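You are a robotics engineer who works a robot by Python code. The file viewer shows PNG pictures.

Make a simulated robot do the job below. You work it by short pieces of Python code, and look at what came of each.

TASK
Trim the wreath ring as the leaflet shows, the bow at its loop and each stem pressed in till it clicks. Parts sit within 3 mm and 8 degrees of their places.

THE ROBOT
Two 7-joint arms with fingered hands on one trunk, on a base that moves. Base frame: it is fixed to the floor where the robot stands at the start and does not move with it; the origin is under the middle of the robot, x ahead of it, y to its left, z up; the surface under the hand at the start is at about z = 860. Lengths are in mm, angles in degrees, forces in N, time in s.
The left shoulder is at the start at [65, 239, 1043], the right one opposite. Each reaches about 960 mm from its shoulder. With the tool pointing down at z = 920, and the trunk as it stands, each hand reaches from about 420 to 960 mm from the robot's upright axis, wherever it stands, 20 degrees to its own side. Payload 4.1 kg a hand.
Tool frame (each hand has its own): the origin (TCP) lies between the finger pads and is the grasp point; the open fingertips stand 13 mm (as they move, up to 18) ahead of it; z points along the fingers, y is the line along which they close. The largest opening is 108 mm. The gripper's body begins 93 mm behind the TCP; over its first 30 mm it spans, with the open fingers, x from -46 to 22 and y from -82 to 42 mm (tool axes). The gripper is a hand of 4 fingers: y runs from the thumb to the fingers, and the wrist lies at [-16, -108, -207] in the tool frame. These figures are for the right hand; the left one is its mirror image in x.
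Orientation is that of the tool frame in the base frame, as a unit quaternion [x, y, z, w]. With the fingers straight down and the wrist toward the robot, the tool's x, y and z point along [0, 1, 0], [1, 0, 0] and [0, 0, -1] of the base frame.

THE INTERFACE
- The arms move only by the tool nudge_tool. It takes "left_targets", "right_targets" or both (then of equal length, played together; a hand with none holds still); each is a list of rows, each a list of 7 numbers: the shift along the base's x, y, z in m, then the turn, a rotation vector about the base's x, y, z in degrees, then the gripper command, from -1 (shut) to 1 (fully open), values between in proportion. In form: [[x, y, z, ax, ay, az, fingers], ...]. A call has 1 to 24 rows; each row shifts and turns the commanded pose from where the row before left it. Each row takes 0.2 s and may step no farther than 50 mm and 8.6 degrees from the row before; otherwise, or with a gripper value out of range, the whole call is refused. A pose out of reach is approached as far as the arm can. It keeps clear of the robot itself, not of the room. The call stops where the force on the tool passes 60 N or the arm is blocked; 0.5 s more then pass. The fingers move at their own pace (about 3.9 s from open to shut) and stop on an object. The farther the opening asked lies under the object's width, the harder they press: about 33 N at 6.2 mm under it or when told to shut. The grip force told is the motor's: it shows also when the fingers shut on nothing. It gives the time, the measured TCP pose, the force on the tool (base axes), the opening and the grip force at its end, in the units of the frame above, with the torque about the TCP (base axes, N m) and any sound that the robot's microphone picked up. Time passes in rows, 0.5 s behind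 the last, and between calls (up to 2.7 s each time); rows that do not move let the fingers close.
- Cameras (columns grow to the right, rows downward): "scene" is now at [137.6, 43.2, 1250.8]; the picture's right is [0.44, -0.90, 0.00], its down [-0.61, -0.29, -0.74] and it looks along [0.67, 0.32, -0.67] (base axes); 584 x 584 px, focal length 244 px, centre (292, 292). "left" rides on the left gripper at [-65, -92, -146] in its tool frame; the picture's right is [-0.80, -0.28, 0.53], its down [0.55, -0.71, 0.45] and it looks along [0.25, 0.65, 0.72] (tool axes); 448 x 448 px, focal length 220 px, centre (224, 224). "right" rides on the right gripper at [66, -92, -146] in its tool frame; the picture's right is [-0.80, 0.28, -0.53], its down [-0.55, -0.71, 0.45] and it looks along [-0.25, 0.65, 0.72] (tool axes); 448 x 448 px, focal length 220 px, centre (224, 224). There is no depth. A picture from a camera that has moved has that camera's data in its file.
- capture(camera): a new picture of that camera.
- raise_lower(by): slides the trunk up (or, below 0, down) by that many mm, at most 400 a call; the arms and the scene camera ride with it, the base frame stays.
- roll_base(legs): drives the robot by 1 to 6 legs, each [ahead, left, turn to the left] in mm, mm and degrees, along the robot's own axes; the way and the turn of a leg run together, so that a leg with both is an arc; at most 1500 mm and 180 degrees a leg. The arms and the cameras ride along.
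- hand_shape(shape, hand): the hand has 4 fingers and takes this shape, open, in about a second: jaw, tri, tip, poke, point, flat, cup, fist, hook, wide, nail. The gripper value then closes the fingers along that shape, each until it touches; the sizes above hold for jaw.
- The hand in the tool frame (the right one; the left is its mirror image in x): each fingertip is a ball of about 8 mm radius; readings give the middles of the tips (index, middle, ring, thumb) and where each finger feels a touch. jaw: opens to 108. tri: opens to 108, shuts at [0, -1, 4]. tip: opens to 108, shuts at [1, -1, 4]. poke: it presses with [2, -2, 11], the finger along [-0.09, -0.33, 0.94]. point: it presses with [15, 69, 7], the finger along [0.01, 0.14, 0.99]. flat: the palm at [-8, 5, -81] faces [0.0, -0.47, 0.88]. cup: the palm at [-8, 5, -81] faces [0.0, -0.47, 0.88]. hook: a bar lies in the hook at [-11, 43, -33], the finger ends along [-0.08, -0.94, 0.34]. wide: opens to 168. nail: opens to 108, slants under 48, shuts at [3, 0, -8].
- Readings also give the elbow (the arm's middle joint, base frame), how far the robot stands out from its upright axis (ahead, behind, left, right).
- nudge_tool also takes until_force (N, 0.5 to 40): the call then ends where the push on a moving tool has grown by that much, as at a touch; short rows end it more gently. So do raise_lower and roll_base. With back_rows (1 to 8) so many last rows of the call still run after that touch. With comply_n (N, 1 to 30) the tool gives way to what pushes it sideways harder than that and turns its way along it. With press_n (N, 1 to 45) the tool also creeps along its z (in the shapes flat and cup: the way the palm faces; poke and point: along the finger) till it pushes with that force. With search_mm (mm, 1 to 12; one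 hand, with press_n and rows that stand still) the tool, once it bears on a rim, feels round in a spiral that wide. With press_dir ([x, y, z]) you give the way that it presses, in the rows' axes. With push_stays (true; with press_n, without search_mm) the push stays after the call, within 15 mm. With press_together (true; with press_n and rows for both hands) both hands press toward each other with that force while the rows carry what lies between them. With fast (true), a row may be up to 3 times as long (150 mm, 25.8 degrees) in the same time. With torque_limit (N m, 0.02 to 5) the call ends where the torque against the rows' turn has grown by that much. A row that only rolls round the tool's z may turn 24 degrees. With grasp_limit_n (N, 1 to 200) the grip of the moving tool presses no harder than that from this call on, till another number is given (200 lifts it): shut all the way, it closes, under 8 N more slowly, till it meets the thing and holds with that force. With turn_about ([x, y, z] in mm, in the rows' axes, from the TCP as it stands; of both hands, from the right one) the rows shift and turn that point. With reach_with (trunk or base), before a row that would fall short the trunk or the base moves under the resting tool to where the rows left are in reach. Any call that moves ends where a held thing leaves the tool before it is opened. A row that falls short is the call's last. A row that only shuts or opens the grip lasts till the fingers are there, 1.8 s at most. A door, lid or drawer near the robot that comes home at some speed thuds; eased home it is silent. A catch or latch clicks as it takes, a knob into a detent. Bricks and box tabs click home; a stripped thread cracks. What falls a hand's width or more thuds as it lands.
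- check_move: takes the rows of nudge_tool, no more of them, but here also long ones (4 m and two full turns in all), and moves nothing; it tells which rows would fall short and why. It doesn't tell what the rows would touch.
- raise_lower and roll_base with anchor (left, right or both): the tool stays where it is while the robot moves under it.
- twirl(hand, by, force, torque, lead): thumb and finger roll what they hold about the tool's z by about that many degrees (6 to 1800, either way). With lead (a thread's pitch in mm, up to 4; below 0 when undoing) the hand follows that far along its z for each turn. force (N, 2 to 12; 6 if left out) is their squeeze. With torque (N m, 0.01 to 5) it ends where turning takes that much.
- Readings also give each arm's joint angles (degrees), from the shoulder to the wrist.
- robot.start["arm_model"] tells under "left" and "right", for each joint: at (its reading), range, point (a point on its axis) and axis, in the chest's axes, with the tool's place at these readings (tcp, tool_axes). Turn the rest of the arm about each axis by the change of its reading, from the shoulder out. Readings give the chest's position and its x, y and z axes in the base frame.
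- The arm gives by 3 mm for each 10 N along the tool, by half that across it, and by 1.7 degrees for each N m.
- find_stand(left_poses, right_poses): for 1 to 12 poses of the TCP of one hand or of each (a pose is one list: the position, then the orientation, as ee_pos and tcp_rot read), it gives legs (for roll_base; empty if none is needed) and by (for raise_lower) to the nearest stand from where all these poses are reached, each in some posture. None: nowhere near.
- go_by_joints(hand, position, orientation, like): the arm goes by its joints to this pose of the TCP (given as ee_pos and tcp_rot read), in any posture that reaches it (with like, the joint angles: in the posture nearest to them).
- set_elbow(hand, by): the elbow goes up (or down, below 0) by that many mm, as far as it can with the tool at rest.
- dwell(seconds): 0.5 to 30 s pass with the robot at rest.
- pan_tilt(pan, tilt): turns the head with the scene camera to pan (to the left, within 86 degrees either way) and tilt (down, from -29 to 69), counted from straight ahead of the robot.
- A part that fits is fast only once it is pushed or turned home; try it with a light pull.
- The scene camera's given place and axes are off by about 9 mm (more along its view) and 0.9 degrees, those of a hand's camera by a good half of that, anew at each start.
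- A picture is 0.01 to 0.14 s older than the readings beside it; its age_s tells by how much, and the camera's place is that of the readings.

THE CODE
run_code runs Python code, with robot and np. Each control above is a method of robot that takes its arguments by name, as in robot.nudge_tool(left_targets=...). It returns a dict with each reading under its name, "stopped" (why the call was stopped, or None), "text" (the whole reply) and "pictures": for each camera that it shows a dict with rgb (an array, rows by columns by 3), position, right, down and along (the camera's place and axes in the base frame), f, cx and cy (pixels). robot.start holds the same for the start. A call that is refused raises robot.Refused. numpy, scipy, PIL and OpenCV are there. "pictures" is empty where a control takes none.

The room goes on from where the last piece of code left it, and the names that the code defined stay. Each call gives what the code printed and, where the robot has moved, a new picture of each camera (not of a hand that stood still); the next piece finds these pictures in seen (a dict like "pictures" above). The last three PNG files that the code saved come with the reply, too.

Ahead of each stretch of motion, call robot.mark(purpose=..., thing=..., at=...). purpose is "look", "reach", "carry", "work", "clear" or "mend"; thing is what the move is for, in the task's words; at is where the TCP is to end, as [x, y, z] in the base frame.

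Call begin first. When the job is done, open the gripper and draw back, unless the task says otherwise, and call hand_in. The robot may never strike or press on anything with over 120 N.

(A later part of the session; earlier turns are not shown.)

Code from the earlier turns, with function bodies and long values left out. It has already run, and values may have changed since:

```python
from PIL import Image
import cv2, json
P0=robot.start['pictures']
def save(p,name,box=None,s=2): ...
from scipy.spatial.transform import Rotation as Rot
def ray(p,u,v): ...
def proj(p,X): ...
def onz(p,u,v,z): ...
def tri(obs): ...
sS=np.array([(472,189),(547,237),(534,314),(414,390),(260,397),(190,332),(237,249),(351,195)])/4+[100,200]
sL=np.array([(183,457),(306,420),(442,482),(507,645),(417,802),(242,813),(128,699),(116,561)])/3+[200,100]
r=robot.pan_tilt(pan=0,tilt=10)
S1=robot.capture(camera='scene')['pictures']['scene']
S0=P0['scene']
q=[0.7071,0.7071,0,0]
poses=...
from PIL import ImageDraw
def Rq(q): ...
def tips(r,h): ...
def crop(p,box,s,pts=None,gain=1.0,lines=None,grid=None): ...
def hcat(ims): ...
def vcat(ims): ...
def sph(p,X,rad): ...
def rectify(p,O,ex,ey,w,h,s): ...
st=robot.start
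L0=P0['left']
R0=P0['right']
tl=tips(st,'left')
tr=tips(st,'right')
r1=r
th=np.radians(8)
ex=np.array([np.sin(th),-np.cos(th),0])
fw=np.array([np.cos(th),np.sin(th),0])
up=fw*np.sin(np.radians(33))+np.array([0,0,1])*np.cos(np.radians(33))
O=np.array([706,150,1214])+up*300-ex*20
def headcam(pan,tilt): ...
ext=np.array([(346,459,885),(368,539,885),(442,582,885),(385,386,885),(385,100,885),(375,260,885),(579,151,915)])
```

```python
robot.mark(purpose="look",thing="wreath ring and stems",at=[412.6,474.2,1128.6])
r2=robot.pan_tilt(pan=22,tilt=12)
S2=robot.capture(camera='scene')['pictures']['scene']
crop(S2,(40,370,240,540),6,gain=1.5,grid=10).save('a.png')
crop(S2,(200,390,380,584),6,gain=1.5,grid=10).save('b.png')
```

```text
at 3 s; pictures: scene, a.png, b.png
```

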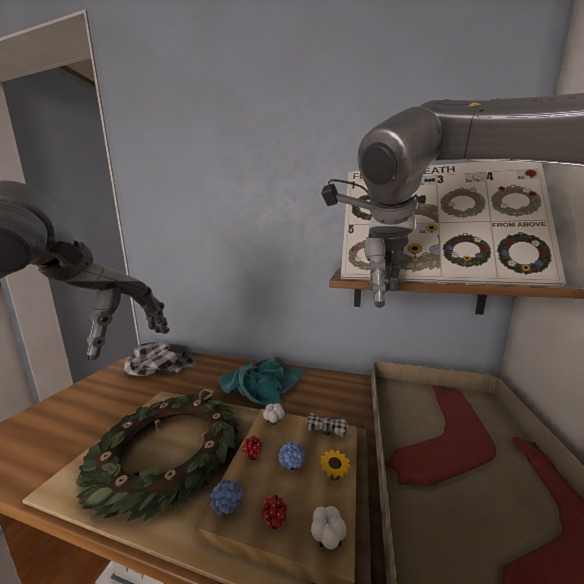

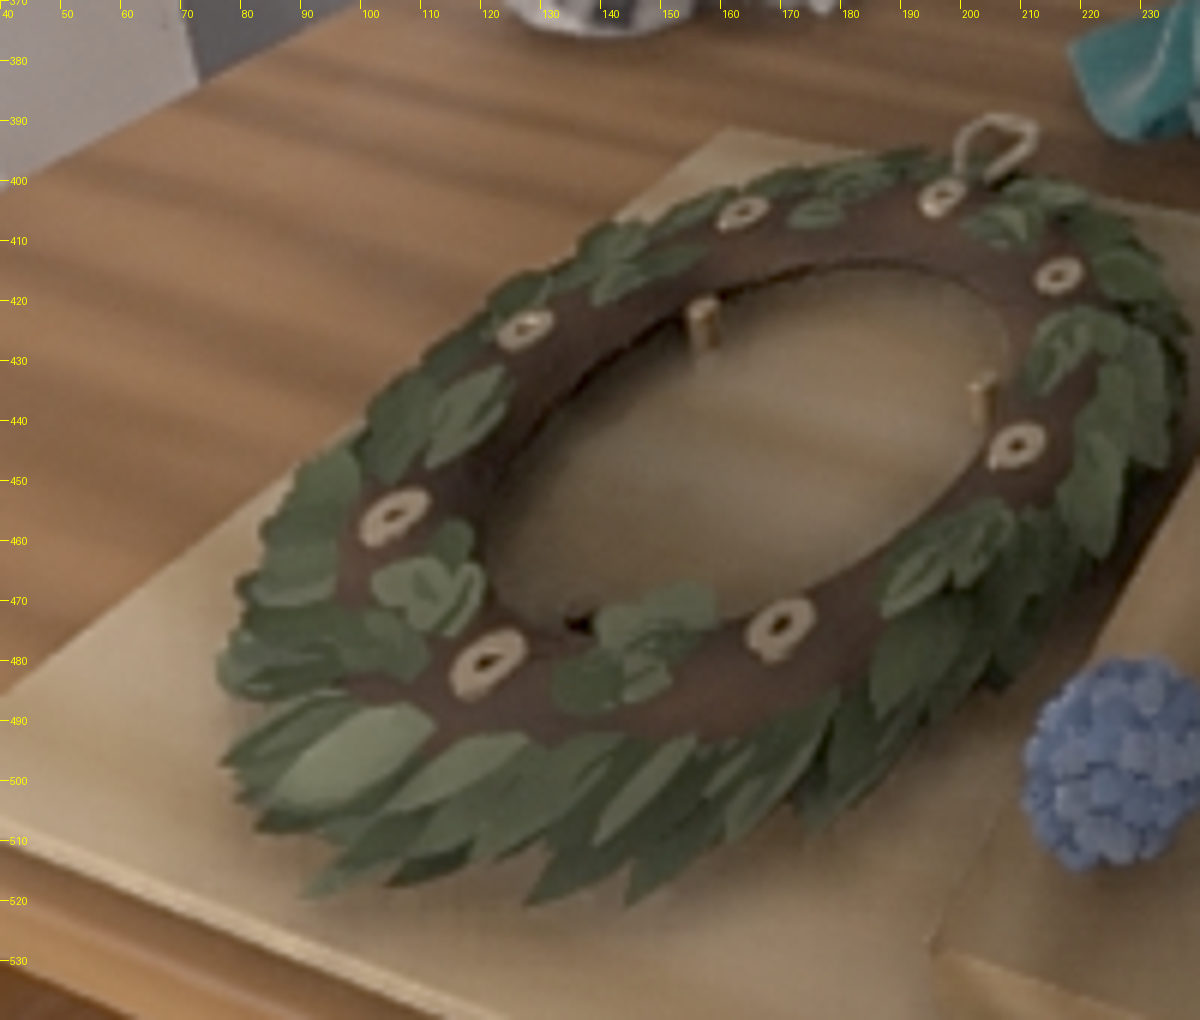

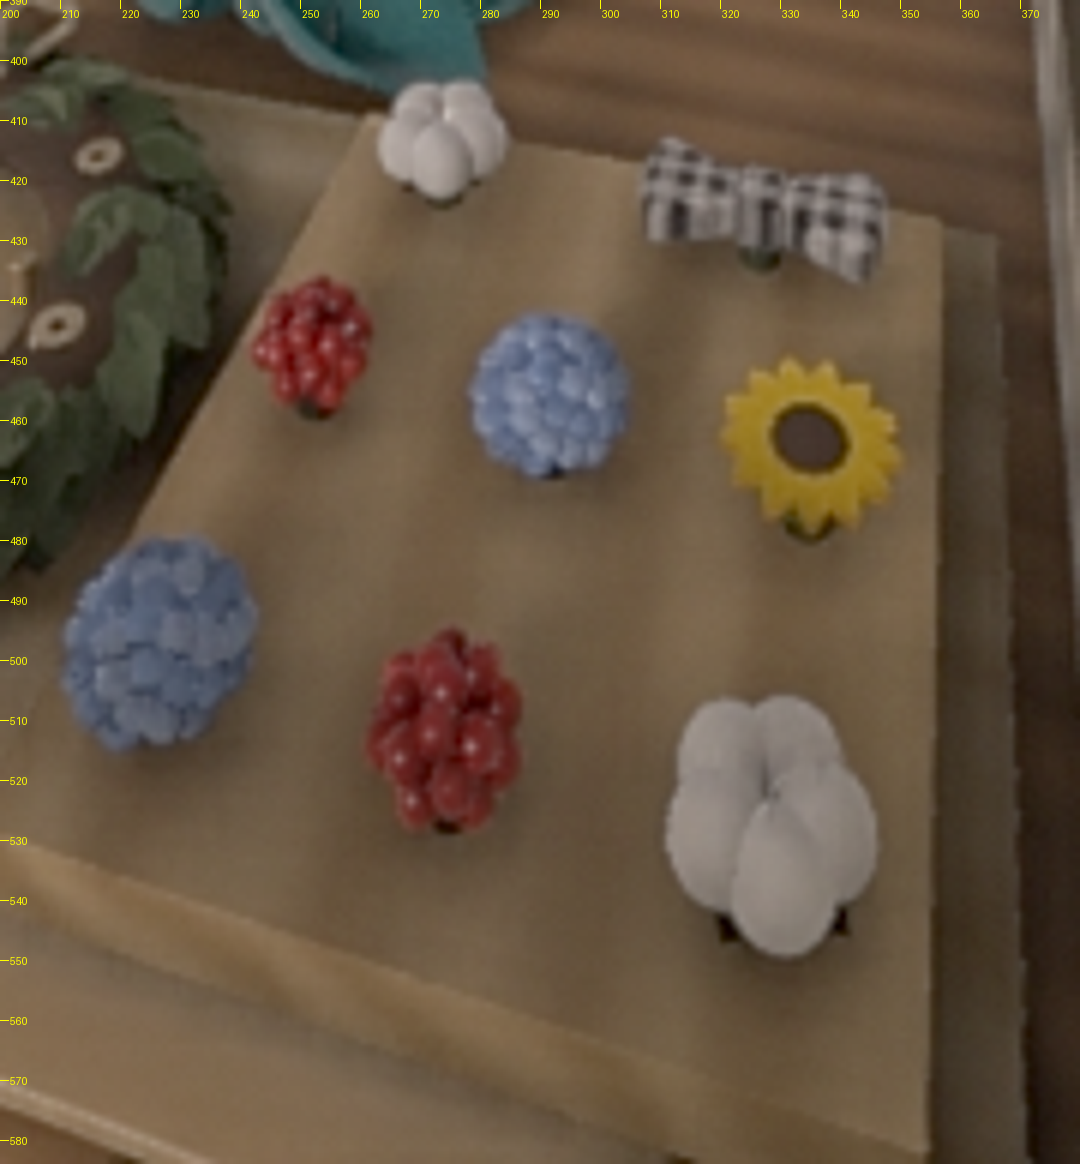

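```python
from scipy import ndimage as ndi
from scipy.optimize import least_squares
def fit_socket(p,uv,z=890,ro=8.5,ri=3.0):
    # fit a flat annulus (in plane z) with soft edges to the picture; returns pixel of its centre
    X0=onz(p,*uv,z);g=np.asarray(p['rgb']).astype(float)[...,:2].mean(-1)
    t=np.linspace(0,2*np.pi,20);c=proj(p,X0+13*np.stack([np.cos(t),np.sin(t),0*t],1))
    u0,v0=np.maximum(np.floor(c.min(0)).astype(int),0);u1,v1=np.minimum(np.ceil(c.max(0)).astype(int),g.shape[0]-1)
    U,V=np.meshgrid(np.arange(u0,u1+1),np.arange(v0,v1+1));U=U.ravel();V=V.ravel()
    W=np.array([onz(p,a+.5,b+.5,z) for a,b in zip(U,V)])[:,:2];m=np.linalg.norm(W-X0[:2],axis=1)<12.5;W=W[m];I=g[V[m],U[m]]
    from scipy.special import erf
    def f(x):
        rr=np.linalg.norm(W-x[:2],axis=1);sg=lambda a:0.5*(1+erf(a/x[4]))
        return x[5]+(x[6]-x[5])*sg(x[2]-rr)+(x[7]-x[6])*sg(x[3]-rr)-I
    s=least_squares(f,[*X0[:2],ro,ri,1.5,np.percentile(I,20),I.max(),10],loss='soft_l1',f_scale=8)
    return proj(p,[*s.x[:2],z]),s.x[2:5]
views={'S0':(S0,'scene'),'S1':(S1,'scene'),'S2':(S2,'scene'),'L0':(L0,'left'),'R0':(R0,'right')}
obs={}
s2=np.array([(942,198),(1058,275),(1017,445),(781,625),(488,663),(394,516),(524,329),(743,212)])/6+[40,370]
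s1={0:(214/4,420+184/4),1:(336/4,420+222/4),2:(287/4,420+387/4)}
for vn,pts in [('S0',dict(enumerate(sS))),('L0',dict(enumerate(sL))),('S2',dict(enumerate(s2))),('S1',s1)]:
    for i,uv in pts.items():
        q,pr=fit_socket(views[vn][0],uv);obs[(vn,'s%d'%i)]=(q,0.3);print(vn,i,(q-uv).round(2),pr)
crop(L0,(290,70,448,260),6,grid=10).save('a.png')
hcat([crop(S2,(80,300,180,365),7,gain=1.5,grid=10),crop(S2,(320,215,420,315),7,gain=1.5,grid=10)]).save('b.png')
vcat([hcat([crop(S0,(85,295,115,325),10,gain=1.5,grid=10),crop(S0,(170,225,200,255),10,gain=1.5,grid=10),crop(S0,(355,260,385,290),10,gain=1.8,grid=10),crop(S0,(335,360,370,395),10,gain=1.8,grid=10)]),
hcat([crop(S2,(12,485,42,515),10,gain=1.5,grid=10),crop(L0,(190,268,220,298),10,gain=1.2,grid=10),crop(S1,(248,425,278,455),10,gain=1.8,grid=10),crop(S0,(218,315,248,345),10,gain=1.8,grid=10)])]).save('c.png')
```

```text
S0 0 [0.1 0.1] [6.5 5.7 4.7]
S0 1 [ 0.  -0.1] [9.2 7.6 4.7]
S0 2 [-0.1  0.3] [8.9 3.2 1.9]
S0 3 [ 0.1 -0.3] [9.  3.  1.7]
S0 4 [ 0.1 -0. ] [9.1 3.1 1.7]
S0 5 [-0.1  0.2] [9.2 2.6 1.6]
S0 6 [0. 0.] [9.1 2.8 1.8]
S0 7 [0.2 0. ] [8.8 4.2 1. ]
L0 0 [0.4 0.3] [9.6 2.5 1.9]
L0 1 [0.  0.2] [9.4 2.9 1.6]
L0 2 [0.1 0.1] [9.3 3.1 1.2]
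L0 3 [0.2 0.1] [9.1 3.2 0.9]
L0 4 [0.1 0.3] [9.1 3.3 0.9]
L0 5 [0.1 0.4] [9.3 3.1 1.2]
L0 6 [-0.1  0.3] [9.3 2.9 1.5]
L0 7 [-0.1  0.2] [9.4 2.7 1.6]
S2 0 [ 0.  -0.4] [9.3 2.9 1.5]
S2 1 [0.1 0.1] [9.  3.1 1.8]
S2 2 [-0. -0.] [9.1 2.4 1.8]
S2 3 [ 0. -0.] [8.8 2.9 1.3]
S2 4 [-0.2 -0.2] [9.1 2.5 1.4]
S2 5 [-0.2 -0.1] [9.2 2.4 1.7]
S2 6 [ 0.2 -0.1] [9.  3.  1.5]
S2 7 [ 0.1 -0.1] [9.2 3.2 1.9]
S1 0 [-0.  -0.1] [9.1 2.2 1.6]
S1 1 [ 0.2 -0.1] [9.  2.9 1.4]
S1 2 [-0.2  0. ] [8.9 2.9 1.1]
at 3 s; pictures: a.png, b.png, c.png
```

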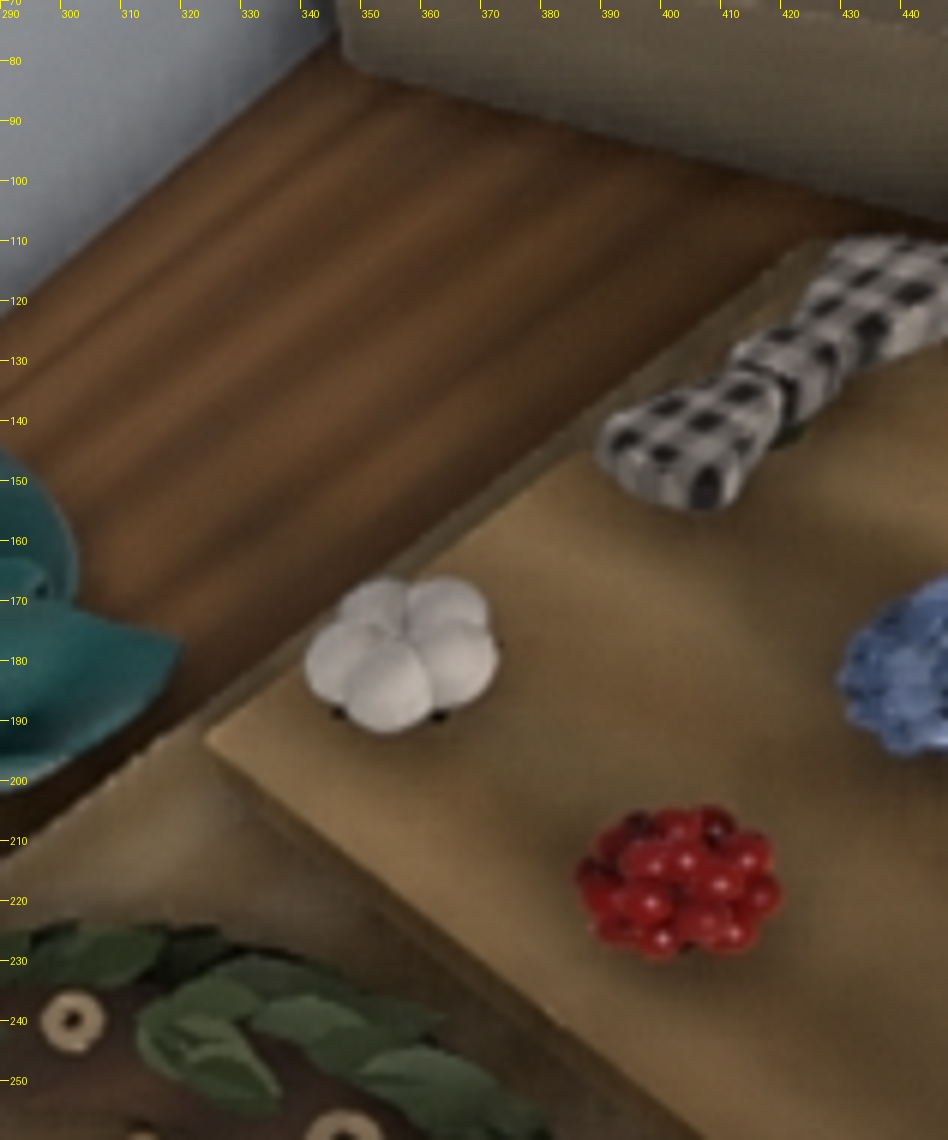

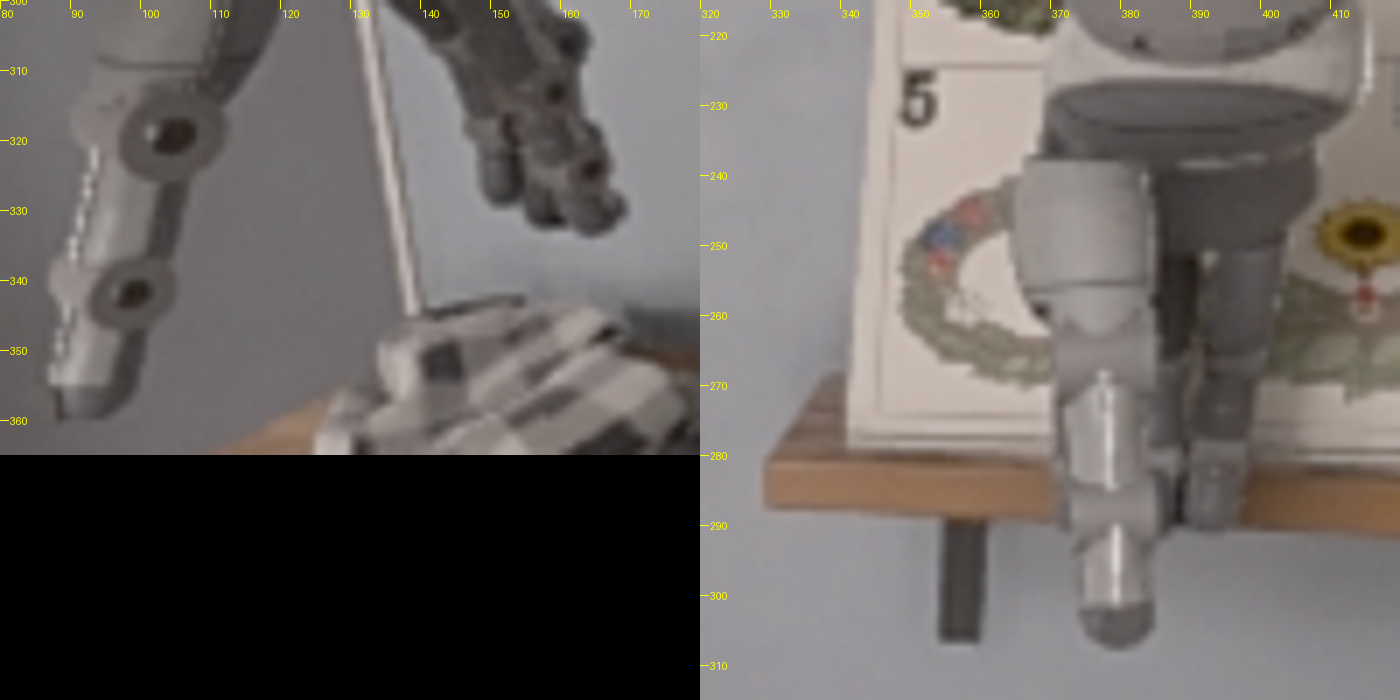

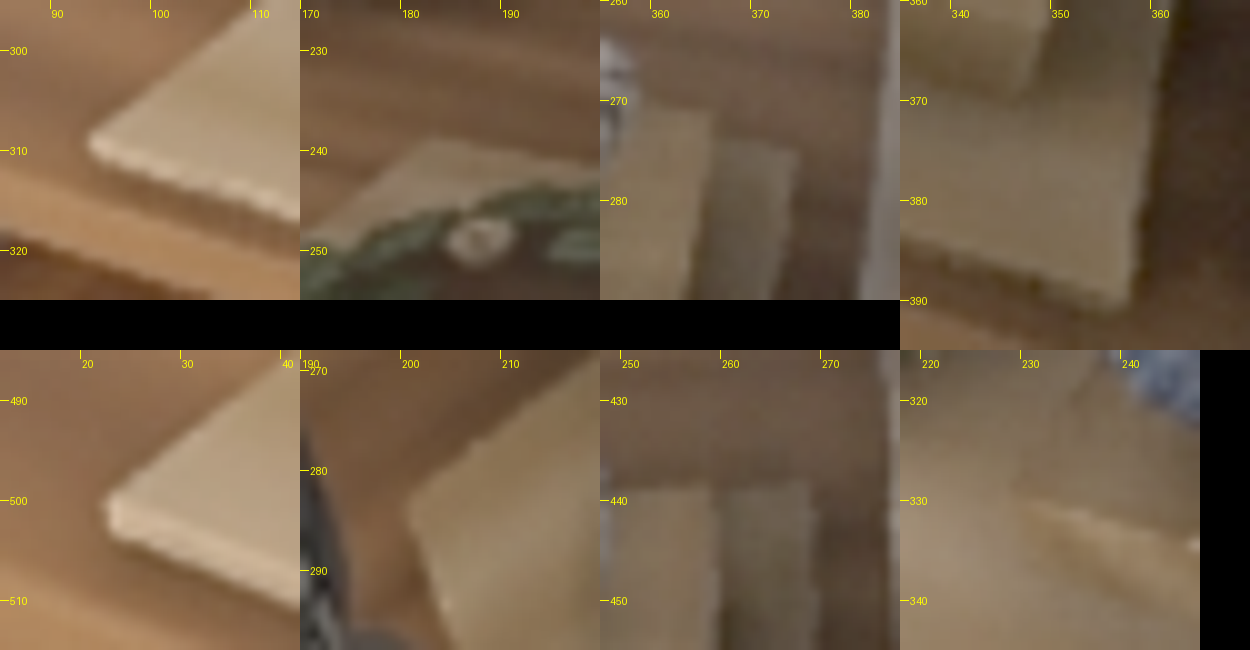

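```python
def add(name,sig,**kw):
    for vn,uv in kw.items(): obs[(vn,name)]=(np.array(uv,float),sig)
add('mFL',.6,S0=(182.7,238.5),S2=(160.8,391.2),L0=(200.3,282.8))
add('mFR',.5,S0=(374.8,274.8),S2=(366.2,429.2),S1=(269,438),R0=(138.4,301))
add('bFR',.5,S0=(366.4,271.2),S2=(356.8,426.2),S1=(259.3,438.2),R0=(124.2,309))
add('bFL',.5,S0=(278.5,254.6),S2=(261.2,408.8),L0=(323.8,193.2),S1=(150.5,449))
add('sun',.5,S0=(343.4,294.6),S2=(335,462.8),S1=(234.2,485.5),R0=(55.6,394.8))
add('cotA',.7,S0=(289.9,257),S2=(273.8,413),S1=(164.2,449.7),L0=(357,178.7))
add('redA',.7,S0=(271.1,281.3),S2=(252.2,447.2),S1=(134.2,500.2),L0=(403,217))
add('bow',.8,S0=(339,268.1),S2=(327,424.7),S1=(227,445.5),R0=(78,315.4),L0=(421.3,131.7))
add('shelf',1,S2=(329.3,280.7),S1=(219.4,294.4),R0=(148,150))
add('five',1,S2=(351,229.3),S1=(239.2,241.6),R0=(285,13.7),S0=(405,12))
fixed=[]
def addtip(vn,r,h,d,sig=1.5):
    T=tips(r,h)
    for i,uv in d.items(): fixed.append((vn,T[i],np.array(uv,float),sig))
addtip('S0',st,'left',{3:(105,185.3),0:(172.1,165.3),1:(165,164),2:(157.6,160.7)})
addtip('S0',st,'right',{3:(423,125),2:(442.9,111.4)})
addtip('S1',r1,'right',{3:(265.3,313.3),1:(272.6,298.6),2:(280.6,296.9)})
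addtip('S2',r2,'left',{3:(93,354.5),0:(164,329.8),1:(158,328.7),2:(151.7,325.5)})
addtip('S2',r2,'right',{3:(379.3,302.5),2:(393,286.7)})
addtip('L0',st,'left',{0:(211.5,222),1:(197.5,232),2:(180,239.5),3:(238,373)},2.5)
addtip('R0',st,'right',{3:(203,358.8),2:(263.5,232)},2.5)
cal={c:np.zeros(7) for c in ['scene','left','right']}
def corr(p,c,x=None):
    x=cal[c] if x is None else x
    R=np.stack([p['right'],p['down'],p['along']],1);R2=R@Rot.from_rotvec(np.radians(x[3:6])).as_matrix()
    return dict(rgb=p['rgb'],position=p['position']+R@x[:3],right=R2[:,0],down=R2[:,1],along=R2[:,2],f=p['f']*(1+x[6]/100),cx=p['cx'],cy=p['cy'])
PT={}
def BA(fsig=0.01,verbose=True,vsig=0.4):
    names=sorted({n for v,n in obs});vns=list(views)
    for n in names:
        if n not in PT: PT[n]=tri([(corr(*views[v]),*obs[(v,m)][0]) for v,m in obs if m==n])[0]
    cs=list(cal);x0=np.concatenate([cal[c] for c in cs]+[PT[n] for n in names]+[np.zeros(6*len(vns))]);o=21+3*len(names)
    G={v:([names.index(n) for w,n in obs if w==v],np.array([obs[(w,n)][0] for w,n in obs if w==v]),np.array([obs[(w,n)][1] for w,n in obs if w==v])) for v in vns}
    def f(x,det=False):
        X=x[21:o].reshape(-1,3);E=x[o:].reshape(-1,6);out=[];D={}
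        for k,v in enumerate(vns):
            c=cs.index(views[v][1]);p=corr(*views[v],x[7*c:7*c+7]+np.append(E[k],0));idx,uv,sg=G[v]
            if len(idx):
                e=proj(p,X[idx])-uv;out.append((e/sg[:,None]).ravel());D[v]={names[i]:a.round(1).tolist() for i,a in zip(idx,e) if np.abs(a).max()>0.9};D[v]['rms']=round(float(np.sqrt((e**2).mean())),2);D[v]['E']=E[k].round(2).tolist()
            for w,T,uv,s in fixed:
                if w==v: out.append((proj(p,T)-uv)/s);D[v].setdefault('tips',[]).append((proj(p,T)-uv).round(1).tolist())
        out.append(x[:21]/np.array([6,6,9,.7,.7,.7,fsig]+[4,4,5,.45,.45,.45,fsig]*2))
        out.append((E/np.array([vsig]*3+[vsig/4]*3)).ravel())
        z=X[[names.index('s%d'%i) for i in range(8)],2];out.append((z-z.mean())/0.3)
        return D if det else np.concatenate(out)
    s=least_squares(f,x0,loss='soft_l1',f_scale=2)
    for i,c in enumerate(cs): cal[c]=s.x[7*i:7*i+7]
    for i,n in enumerate(names): PT[n]=s.x[21+3*i:24+3*i]
    sd=np.sqrt(np.diag(np.linalg.inv(s.jac.T@s.jac)))
    print('cost',s.cost)
    for i,c in enumerate(cs): print(c,cal[c].round(2).tolist(),sd[7*i:7*i+7].round(2).tolist())
    if verbose:
        for v,d in f(s.x,True).items(): print(v,d)
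    for i,n in enumerate(names): print(n,PT[n],sd[21+3*i:24+3*i])
BA()
def circ():
    S=np.array([PT['s%d'%i] for i in range(8)]);c=S.mean(0);print(c,np.linalg.norm((S-c)[:,:2],axis=1),(np.degrees(np.arctan2(*(S-c)[:,1::-1].T))+45*np.arange(8))%360)
circ()
```

```text
cost 16.632181411825936
scene [-11.19, -1.12, -9.81, -0.54, -0.25, 0.67, 0.0] [1.58, 1.24, 1.05, 0.14, 0.16, 0.11, 0.01]
left [2.72, -7.21, 5.42, 0.26, 0.15, -0.49, -0.0] [1.51, 1.64, 1.37, 0.26, 0.3, 0.21, 0.01]
right [-0.47, -1.78, 3.65, -0.09, 0.22, -0.26, 0.0] [1.42, 1.88, 2.11, 0.35, 0.28, 0.25, 0.01]
S0 {'rms': 0.19, 'E': [-0.06, 0.0, 0.02, -0.0, -0.01, -0.01], 'tips': [[-1.0, -0.8], [0.2, 0.8], [-0.2, 0.2], [-0.4, 0.1], [-0.5, -1.2], [0.4, -0.3]]}
S1 {'rms': 0.2, 'E': [0.03, -0.0, 0.02, 0.0, -0.0, 0.0], 'tips': [[-0.4, -0.7], [0.0, 0.5], [0.5, 0.0]]}
S2 {'rms': 0.13, 'E': [-0.01, -0.01, -0.06, -0.01, 0.0, 0.02], 'tips': [[-0.2, 0.0], [0.9, 0.9], [0.3, 0.1], [0.2, 0.4], [-0.1, -0.3], [0.5, 1.0]]}
L0 {'rms': 0.12, 'E': [0.03, -0.05, 0.03, 0.01, 0.01, -0.02], 'tips': [[1.5, 1.2], [-0.5, 0.5], [1.0, 0.6], [-0.4, -1.6]]}
R0 {'rms': 0.08, 'E': [-0.0, -0.02, 0.02, -0.0, 0.01, -0.01], 'tips': [[0.5, -1.3], [-0.6, 1.6]]}
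bFL [595.8 319.9 892.1] [2.4 1.4 2.3]
bFR [620.6  93.1 894.4] [2.6 1.  2.4]
bow [579.3 151.1 914.1] [2.2 1.1 2.3]
cotA [565.4 271.  918.5] [2.3 1.3 2.3]
five [ 760.9  145.2 1321.8] [11.6  1.9  1.3]
mFL [584.  651.  867.2] [4.1 4.8 4.3]
mFR [650.7  74.5 867.8] [3.  1.1 2.8]
redA [469.8 269.7 916.1] [1.7 1.2 2.1]
s0 [550.7 481.  898.1] [2.  1.8 1.9]
s1 [529.5 403.5 898.1] [1.8 1.5 1.9]
s2 [459.3 364.2 898.1] [1.5 1.3 1.9]
s3 [381.8 385.8 898.1] [1.3 1.4 1.9]
s4 [342.3 456.  898.1] [1.2 1.6 1.9]
s5 [363.9 533.8 898.1] [1.3 2.  1.9]
s6 [434.6 573.3 898.1] [1.6 2.2 1.9]
s7 [512.2 551.3 898.1] [1.9 2.2 1.9]
shelf [ 665.   173.2 1210.2] [3.6 1.7 2.2]
sun [488.2 114.5 922.3] [1.9 0.9 2.2]
[446.8 468.6 898.1] [104.7 105.2 105.2 105.3 105.2 105.4 105.4 105.4] [6.8 6.8 6.8 6.9 6.9 6.8 6.7 6.7]
at 3 s; pictures: none, as the robot has not moved
```

```python
def C(v): return corr(*views[v])
def top(p,cx,cy,z,half=55,s=5,gain=1.3,marks=None,circles=None):
    a=rectify(p,[cx+half,cy+half,z],[0,-1,0],[-1,0,0],2*half,2*half,s)
    a=(255*(a/255.)**(1/gain)).astype(np.uint8);im=Image.fromarray(a);d=ImageDraw.Draw(im)
    for k in range(-(half//10)*10,half+1,10):
        for j in range(-(half//10)*10,half+1,10):
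            x,y=(half+k)*s,(half+j)*s;w=6 if k==0==j else 1
            d.line([(x-w,y),(x+w,y)],fill=(0,255,0));d.line([(x,y-w),(x,y+w)],fill=(0,255,0))
    for rad in circles or []: d.ellipse([(half-rad)*s,(half-rad)*s,(half+rad)*s,(half+rad)*s],outline=(0,255,255))
    return im
def side(p,X,half=50,s=6,gain=1.5):
    d=np.array(X,float)-p['position'];d[2]=0;d/=np.linalg.norm(d);e=np.array([d[1],-d[0],0])
    a=rectify(p,np.array(X)-e*half+[0,0,half],e,[0,0,-1],2*half,2*half,s)
    a=(255*(a/255.)**(1/gain)).astype(np.uint8);im=Image.fromarray(a);dr=ImageDraw.Draw(im)
    for k in range(-(half//10)*10,half+1,10):
        for j in range(-(half//10)*10,half+1,10):
            x,y=(half+k)*s,(half+j)*s;w=6 if k==0==j else 1
            dr.line([(x-w,y),(x+w,y)],fill=(0,255,0));dr.line([(x,y-w),(x,y+w)],fill=(0,255,0))
    return im
hcat([top(C(v),579.3,151.1,916) for v in ['R0','L0','S1']]).save('a.png')
cS2=C('S2')
for n,uv in dict(cotA=(443,138),redA=(313,343),bluA=(549,395),sun=(812,445),bluB=(160,643),redB=(444,729),cotB=(770,818)).items():
    print(n,onz(cS2,200+uv[0]/6,390+uv[1]/6,917))
for n,uv in dict(cotA=(441,209),redA=(314,419),bluA=(551,479),sun=(809,545),redB=(447,834),bow=(760,271)).items():
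    print(n,'collar front at z893',onz(cS2,200+uv[0]/6,390+uv[1]/6,893))
top(cS2,480,190,917,half=150,s=3.5).save('b.png')
hcat([top(C('R0'),488.2,114.5,920),top(C('L0'),565.4,271,918),top(C('L0'),469.8,269.7,916)]).save('c.png')
```

```text
cotA [566.8 271.1 917. ]
redA [468.8 268.8 917. ]
bluA [478.6 192.  917. ]
sun [491.2 114.2 917. ]
bluB [374.9 257.6 917. ]
redB [383.6 180.9 917. ]
cotB [394.3 103.  917. ]
cotA collar front at z893 [558.7 268.7 893. ]
redA collar front at z893 [464.2 267.1 893. ]
bluA collar front at z893 [472.8 189.3 893. ]
sun collar front at z893 [481.  112.2 893. ]
redB collar front at z893 [378.  178.1 893. ]
bow collar front at z893 [573.5 149.9 893. ]
at 3 s; pictures: a.png, b.png, c.png
```

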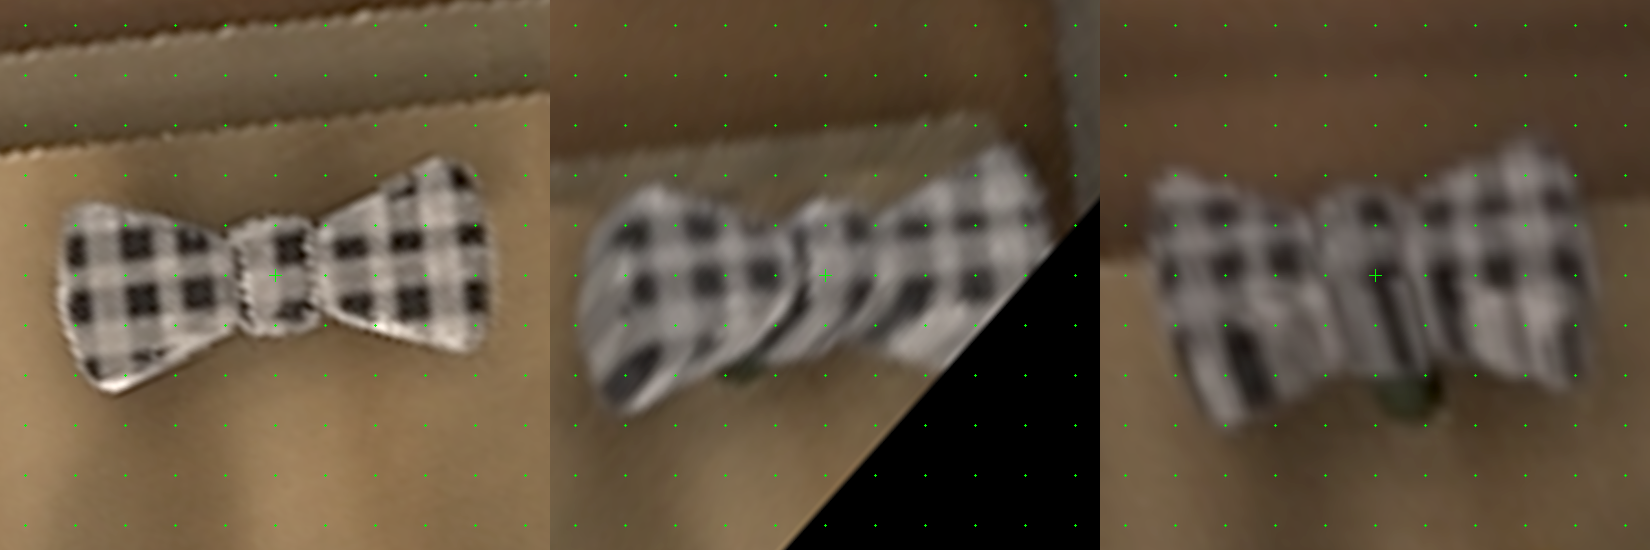

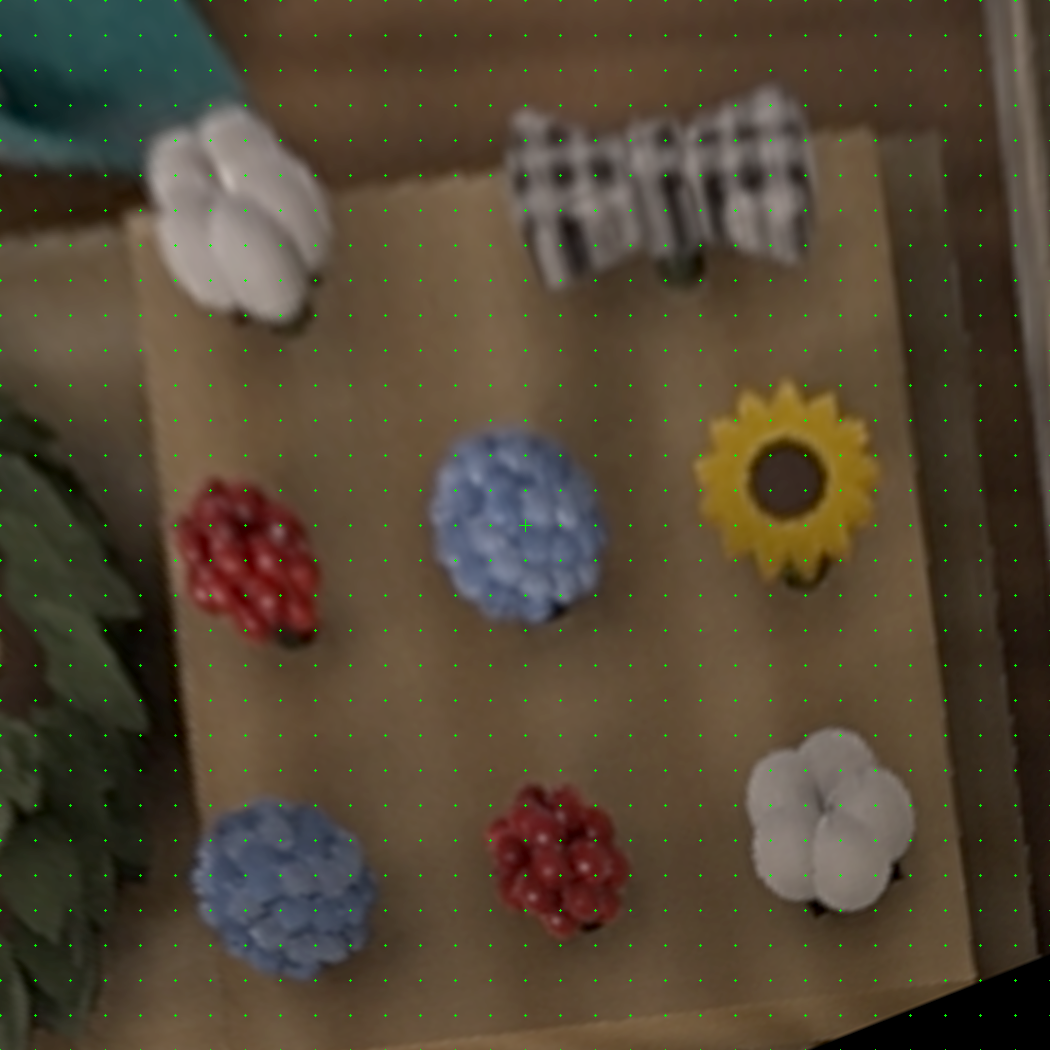

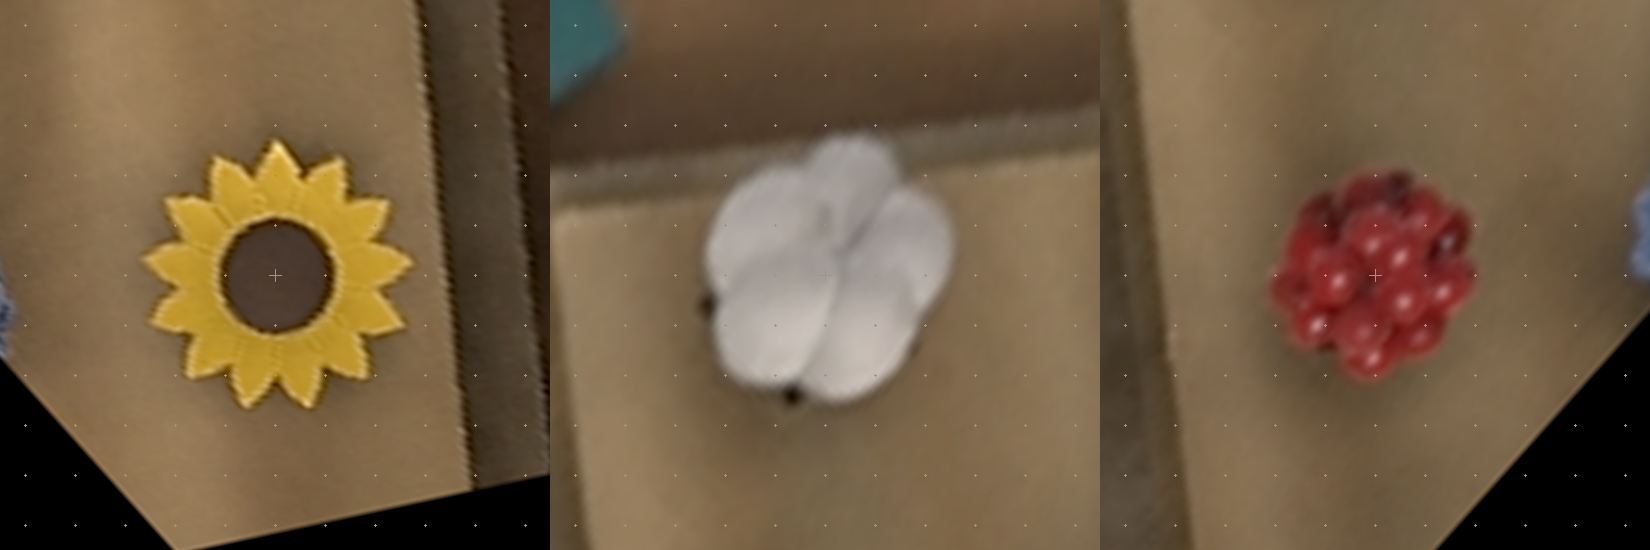

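```python
Rdown=np.array([[0,1,0],[1,0,0],[0,0,-1.]]).T
def Ryaw(a): return Rot.from_euler('z',a,degrees=True).as_matrix()@Rdown
def gw(w): return float(np.clip(w/54-1,-1,1))
cur=r2;gcur=1.0
def brief(r):
    R=Rq(r['left_tcp_rot']);rv=np.degrees(Rot.from_matrix(R@Rdown.T).as_rotvec())
    print('t',r['time'],'stop',r['stopped'],'pos',r['left_ee_pos'],'rot',rv.round(2).tolist(),'F',r['left_force'],'M',r['left_moment'],'w',r['left_grip_width'],'gf',r['left_grip_force'])
    print('  tips',r['left_fingertips'],'elbow',r['left_elbow'],'q',r['left_joint angles'])
    known=('time','left_ee','left_tcp','left_force:','left_moment:','left_grip','left_shape','left_fingertips','left_joint','left_elbow','right_','trunk','robot x','stands','chest','head')
    for l in r['text'].split('\n'):
        if not l.startswith(known): print('  >>',l)
def rows_to(way,R1=None,g=None,vmax=42,n=None,gfrom=0.0,gto=1.0,rfrom=0.0,rto=1.0,round_=25,p0=None,R0_=None,g0=None):
    p0=np.array(cur['left_ee_pos'] if p0 is None else p0,float);Ra=Rq(cur['left_tcp_rot']) if R0_ is None else R0_
    g0=gcur if g0 is None else g0;g=g0 if g is None else g
    W=[p0]+[np.array(w,float) for w in way];pts=[W[0]]
    for i in range(1,len(W)-1):
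        a,b,c=W[i-1],W[i],W[i+1];la,lc=np.linalg.norm(a-b),np.linalg.norm(c-b)
        A=b+(a-b)/la*min(round_,la*.45);B=b+(c-b)/lc*min(round_,lc*.45)
        for t in np.linspace(0,1,12): pts.append((1-t)**2*A+2*t*(1-t)*b+t*t*B)
    pts.append(W[-1]);pts=np.array(pts);s=np.r_[0,np.cumsum(np.linalg.norm(np.diff(pts,axis=0),axis=1))]
    rv=np.zeros(3) if R1 is None else np.degrees(Rot.from_matrix(R1@Ra.T).as_rotvec())
    if n is None: n=int(min(24,max(2,np.ceil(s[-1]*1.5/vmax),np.ceil(np.linalg.norm(rv)*1.5/7.5/(rto-rfrom)))))
    t=np.linspace(0,1,n+1);e=3*t**2-2*t**3
    Q=np.stack([np.interp(e*s[-1],s,pts[:,k]) for k in range(3)],1)
    er=np.clip((e-rfrom)/(rto-rfrom),0,1);eg=np.clip((e-gfrom)/(gto-gfrom),0,1)
    return [[*map(float,(Q[i+1]-Q[i])/1000),*map(float,rv*(er[i+1]-er[i])),float(g0+(g-g0)*eg[i+1])] for i in range(n)]
def run(rows,**kw):
    global cur,gcur
    cur=robot.nudge_tool(left_targets=rows,**kw);gcur=rows[-1][6];brief(cur);return cur
hov=[579.3,151.1,965]
rows=rows_to([[560,190,1010],hov],Ryaw(6.8),gw(52),round_=60)
print(len(rows),robot.check_move(left_targets=rows)['text'])
robot.mark(purpose="reach",thing="bow",at=[579.3,151.1,921])
cur=robot.hand_shape(shape='tri',hand='left');brief(cur)
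```

```text
15 left hand would fall short: row 13, 14, 15 (row 13: joint 1, 2 at its end (1 is at the shoulder); short by 5.0 mm and 0.0 degrees; another posture of the arm reaches the last pose; with reach_with the robot looks for a place from which the rows are in reach)
left fingertips at the last pose, as now bent (base frame): [[640.0, 149.0, 963.0], [639.0, 168.0, 963.0], [637.0, 185.0, 967.0], [517.0, 150.0, 965.0]]
t 3.5 stop None pos [412.8, 474.4, 1128.4] rot [-0.16, 0.0, 0.0] F [-0.2, 0.1, -0.3] M [0.01, 0.02, -0.04] w 105.5 gf 0.0
  tips [[-10.7, 60.9, 4.5], [10.1, 62.2, 3.7], [27.8, -7.3, -54.9], [7.0, -60.8, 1.7]] elbow [73.4, 616.9, 1113.3] q [-12.2, 97.2, 60.8, 124.1, 102.6, -95.5, 38.2]
at 4 s; pictures: scene
```

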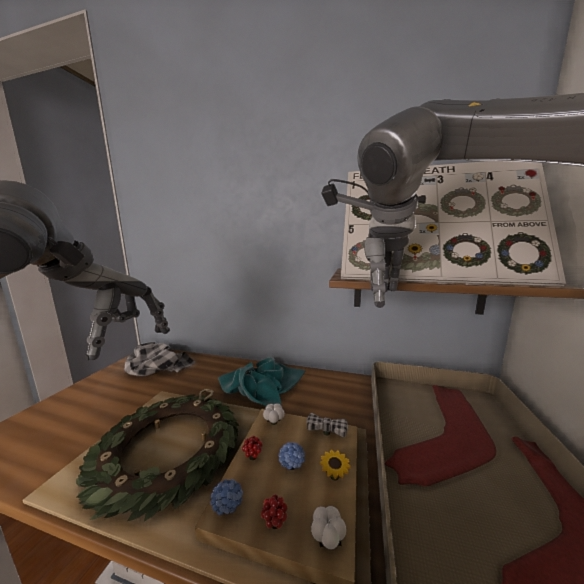

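```python
AM=robot.start['arm_model']['left'];RNG=np.array(AM['range'])
CH=np.array(cur['chest position']);CA=np.array(cur['chest axes']).T
def fk(q,am=AM):
    R=np.eye(3);t=np.zeros(3);pts=[]
    for i in range(7):
        p=np.array(am['point'][i]);a=np.array(am['axis'][i]);pts.append(CH+CA@(R@p+t))
        Ri=Rot.from_rotvec(a*np.radians(q[i]-am['at'][i])).as_matrix();t=t+R@(p-Ri@p);R=R@Ri
    return CH+CA@(R@np.array(am['tcp'])+t),CA@R@np.array(am['tool_axes']).T,np.array(pts)
print(fk(cur['left_joint angles'])[0],fk(cur['left_joint angles'])[2][3])
def ik(P,R,q0,ez=None,w=0.0):
    def f(q):
        p,Rr,pts=fk(q);e=[p-P,np.degrees(Rot.from_matrix(Rr@R.T).as_rotvec())*3,w*(q-q0)]
        if ez is not None: e.append([0.05*(pts[3][2]-ez)])
        return np.concatenate(e)
    s=least_squares(f,np.clip(q0,RNG[:,0]+1,RNG[:,1]-1),bounds=(RNG[:,0],RNG[:,1]));return s.x,np.linalg.norm(s.fun[:6])
th=np.radians(6.8);fw=np.array([np.cos(th),np.sin(th),0]);lf=np.array([-np.sin(th),np.cos(th),0])
c0=np.array([478.8,192,917]);G={'bow':c0+96*fw-53*lf,'cotA':c0+96*fw+68*lf,'redA':c0+78*lf,'bluA':c0,'sun':c0-78*lf,'bluB':c0-96*fw+78*lf,'redB':c0-96*fw,'cotB':c0-96*fw-78*lf}
for n,P in [('bow',G['bow']),('cotB',G['cotB']),('bluB',G['bluB']),('s0',PT['s0']+[0,0,25]),('s4',PT['s4']+[0,0,25]),('s6',PT['s6']+[0,0,25])]:
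    for ez in [950,1020,1100,1180,1260]:
        q,e=ik(P+[0,0,20],Ryaw(6.8),np.array([80,60,-40,100,100,-90,60.]),ez)
        print(n,ez,q,round(e,1),fk(q)[2][3])
```

```text
[ 410.6  472.2 1131.8] [  72.5  616.2 1117. ]
bow 950 [  61.3   46.3  -40.1  132.3   51.1 -115.    81.6] 0.1 [403.3 439.2 966.2]
bow 1020 [  67.8   53.7  -49.2  133.2   56.2 -106.4   87.7] 0.0 [ 396.3  464.9 1020. ]
bow 1100 [ 80.4  62.  -65.7 134.1  60.8 -93.6  94.6] 0.0 [ 382.   482.5 1100. ]
bow 1180 [ 97.   66.3 -86.4 134.6  63.2 -80.3 100.6] 0.0 [ 364.2  478.3 1180. ]
bow 1260 [ 116.3   65.5 -110.5  134.6   63.8  -65.8  106.9] 0.0 [ 343.   450.7 1260. ]
cotB 950 [  88.2   46.8  -55.7  144.    94.4 -115.   120.4] 63.3 [ 438.2  390.1 1119.8]
cotB 1020 [  88.4   46.8  -55.8  144.    94.4 -115.   120.5] 63.3 [ 438.3  389.5 1120.8]
cotB 1100 [  88.7   46.8  -56.   144.    94.5 -115.   120.7] 63.3 [ 438.4  388.9 1122. ]
cotB 1180 [  88.9   46.7  -56.2  144.    94.6 -115.   120.8] 63.3 [ 438.5  388.3 1123.2]
cotB 1260 [  89.1   46.7  -56.4  144.    94.7 -115.   121. ] 63.3 [ 438.5  387.7 1124.3]
bluB 950 [  46.8   68.5   -8.5  144.    99.8 -115.    82.4] 87.8 [ 284.8  562.4 1000.6]
bluB 1020 [  47.1   68.6   -8.7  144.    99.9 -115.    82.5] 87.8 [ 285.1  562.3 1001.7]
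bluB 1100 [  47.3   68.7   -9.   144.   100.  -115.    82.7] 87.8 [ 285.5  562.3 1002.9]
bluB 1180 [  47.6   68.8   -9.3  144.   100.  -115.    82.8] 87.8 [ 285.9  562.3 1004.2]
bluB 1260 [  47.8   68.9   -9.5  144.   100.1 -115.    83. ] 87.8 [ 286.2  562.2 1005.4]
s0 950 [ 20.6  71.3   7.2 123.6  63.6 -95.   40. ] 0.0 [185.4 595.3 950. ]
s0 1020 [ 17.2  84.    1.2 123.8  69.1 -81.5  45.3] 0.0 [ 151.5  615.  1020. ]
s0 1100 [ 17.3  97.3  -8.4 124.1  73.6 -66.8  49.8] 0.0 [ 127.7  615.6 1100. ]
s0 1180 [ 103.9  107.9 -106.6  126.6   72.6  -52.4   54.1] 0.0 [ 118.5  598.1 1180. ]
s0 1260 [ 141.6  106.4 -147.   125.2   71.2  -49.8   54.9] 0.3 [ 118.9  592.8 1195. ]
s4 950 [ 37.5 147.  -51.1 144.  118.3 -26.   21.2] 34.4 [ -38.2  477.3 1322.3]
s4 1020 [ 37.3 147.  -51.  144.  118.3 -25.9  21.3] 34.4 [ -37.8  477.2 1322.6]
s4 1100 [ 37.2 147.  -50.9 144.  118.2 -25.9  21.4] 34.4 [ -37.3  477.1 1322.9]
s4 1180 [ 37.  147.  -50.8 144.  118.2 -25.9  21.4] 34.4 [ -36.8  477.  1323.2]
s4 1260 [ 36.9 147.  -50.7 144.  118.1 -25.9  21.5] 34.4 [ -36.4  476.8 1323.5]
s6 950 [ 165.2  147.  -139.3  127.4   70.3  -89.2   23.5] 0.0 [ 40.8 587.5 957.6]
s6 1020 [ 149.7  139.2 -133.9  128.3   74.9  -76.7   27. ] 0.0 [   7.8  599.1 1020. ]
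s6 1100 [ 123.4  131.6 -118.6  129.4   79.9  -61.7   30.3] 0.0 [ -14.3  598.6 1100. ]
s6 1180 [ 85.1 128.5 -90.5 130.   85.5 -46.7  32.4] 0.0 [ -17.4  582.3 1180. ]
s6 1260 [ 44.2 132.4 -60.4 129.4  93.  -30.4  32.6] 0.0 [   0.6  547.2 1260. ]
at 4 s; pictures: none, as the robot has not moved
```

```python
import time
pt_=np.array(AM['point']);ax_=np.array(AM['axis']);ax_/=np.linalg.norm(ax_,axis=1)[:,None];at_=np.array(AM['at'])
K_=[np.array([[0,-a[2],a[1]],[a[2],0,-a[0]],[-a[1],a[0],0]]) for a in ax_];K2_=[k@k for k in K_];I3=np.eye(3);TA=np.array(AM['tool_axes']).T
def fk(q):
    R=I3;t=np.zeros(3);pts=[];d=np.radians(np.array(q)-at_)
    for i in range(7):
        p=pt_[i];pts.append(R@p+t);Ri=I3+np.sin(d[i])*K_[i]+(1-np.cos(d[i]))*K2_[i];t=t+R@(p-Ri@p);R=R@Ri
    return CH+CA@(R@np.array(AM['tcp'])+t),CA@R@TA,CH+np.array(pts)@CA.T
T_={**G,**{k:PT[k]+[0,0,25] for k in ['s%d'%i for i in range(8)]}}
t0=time.time();rg=np.random.default_rng(0)
for n in ['cotB','bluB','s4']:
    for k in range(14):
        q,e=ik(T_[n],Ryaw(6.8),rg.uniform(RNG[:,0],RNG[:,1]))
        if e<1: print(n,q,fk(q)[2][3])
for stand in [(-120,0,0),(-150,100,100),(-150,0,200),(-100,100,250),(-60,100,300),(0,100,380),(-200,100,150)]:
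    Q=[];E=[];EL=[]
    for n,P in T_.items():
        for dz in (0,60):
            q,e=ik(P-stand+[0,0,dz],Ryaw(6.8),np.array([50,60,-20,120,70,-85,60.]),1040-0.45*stand[2]);Q.append(q);E.append(e);EL.append(fk(q)[2][3]+stand)
    print(stand,'err',round(max(E),1),np.min(Q,0),np.max(Q,0),'elbow',np.min(EL,0),np.max(EL,0))
print(time.time()-t0)
```

```text
cotB [  99.1   53.2  -69.4  141.8 -103.7   99.8  -65.1] [ 413.1  405.6 1186.7]
cotB [ 113.3   55.1  -85.5  141.8 -102.3   86.6  -61.3] [ 384.9  392.7 1258.2]
cotB [ 142.1   48.  -117.7  141.3 -101.3   58.6  -53.6] [ 306.2  314.6 1381.6]
s4 [ 110.6   16.9  101.1  134.7  -77.4 -100.8 -120.5] [ 451.5  220.5 1203.3]
s4 [  44.5  144.6  -67.2  134.5  -72.7   23.1 -163.8] [ -52.5  498.  1295.5]
s4 [  42.8  145.1  -66.6  134.6  -71.4   21.8 -165. ] [ -50.   494.4 1300.6]
(-120, 0, 0) err 20.4 [ -18.1   47.2  -59.6  100.2   53.  -115.    29.7] [ 77.6  88.4  32.1 144.   79.1 -69.9 104.7] elbow [-65.8 418.9 937.8] [ 307.9  623.2 1065.5]
(-150, 100, 100) err 6.2 [   4.4   33.3  -76.2   96.8   39.8 -112.7   45.7] [ 74.3  83.1  -0.2 144.   60.9 -66.  110.2] elbow [ -34.4  436.4 1060.8] [ 306.3  717.8 1095. ]
(-150, 0, 200) err 0.0 [ -8.   43.7 -84.8  93.4  23.2 -99.4  31.5] [ 62.7  77.4   3.5 141.5  58.2 -52.1 106.5] elbow [ -78.9  420.5 1150. ] [ 259.9  611.7 1150. ]
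(-100, 100, 250) err 9.7 [ -10.4   30.9  -96.9   98.4   13.3 -105.2   50.4] [ 66.7  77.3  -9.5 144.   42.6 -53.8 121.7] elbow [ -42.3  438.4 1145.8] [ 337.4  709.3 1195.1]
(-60, 100, 300) err 4.4 [ -19.4   27.8 -106.6  101.     1.9 -105.1   51.3] [ 64.9  80.  -10.9 144.   35.2 -49.5 129. ] elbow [ -47.6  424.5 1181.8] [ 372.2  713.1 1255.8]
(0, 100, 380) err 0.0 [ -29.8   20.9 -121.5  100.6  -14.1 -103.9   51. ] [ 62.1  66.8 -14.4 139.1  22.8 -41.6 141. ] elbow [ -56.3  390.1 1249. ] [ 421.6  680.8 1249. ]
(-200, 100, 150) err 0.0 [  16.3   28.9  -79.9   82.1   33.9 -103.3   42.9] [ 72.3  79.1 -16.4 137.   55.2 -60.2 105. ] elbow [ -42.   413.6 1122.5] [ 257.3  707.5 1122.5]
5.001152753829956
at 4 s; pictures: none, as the robot has not moved
```

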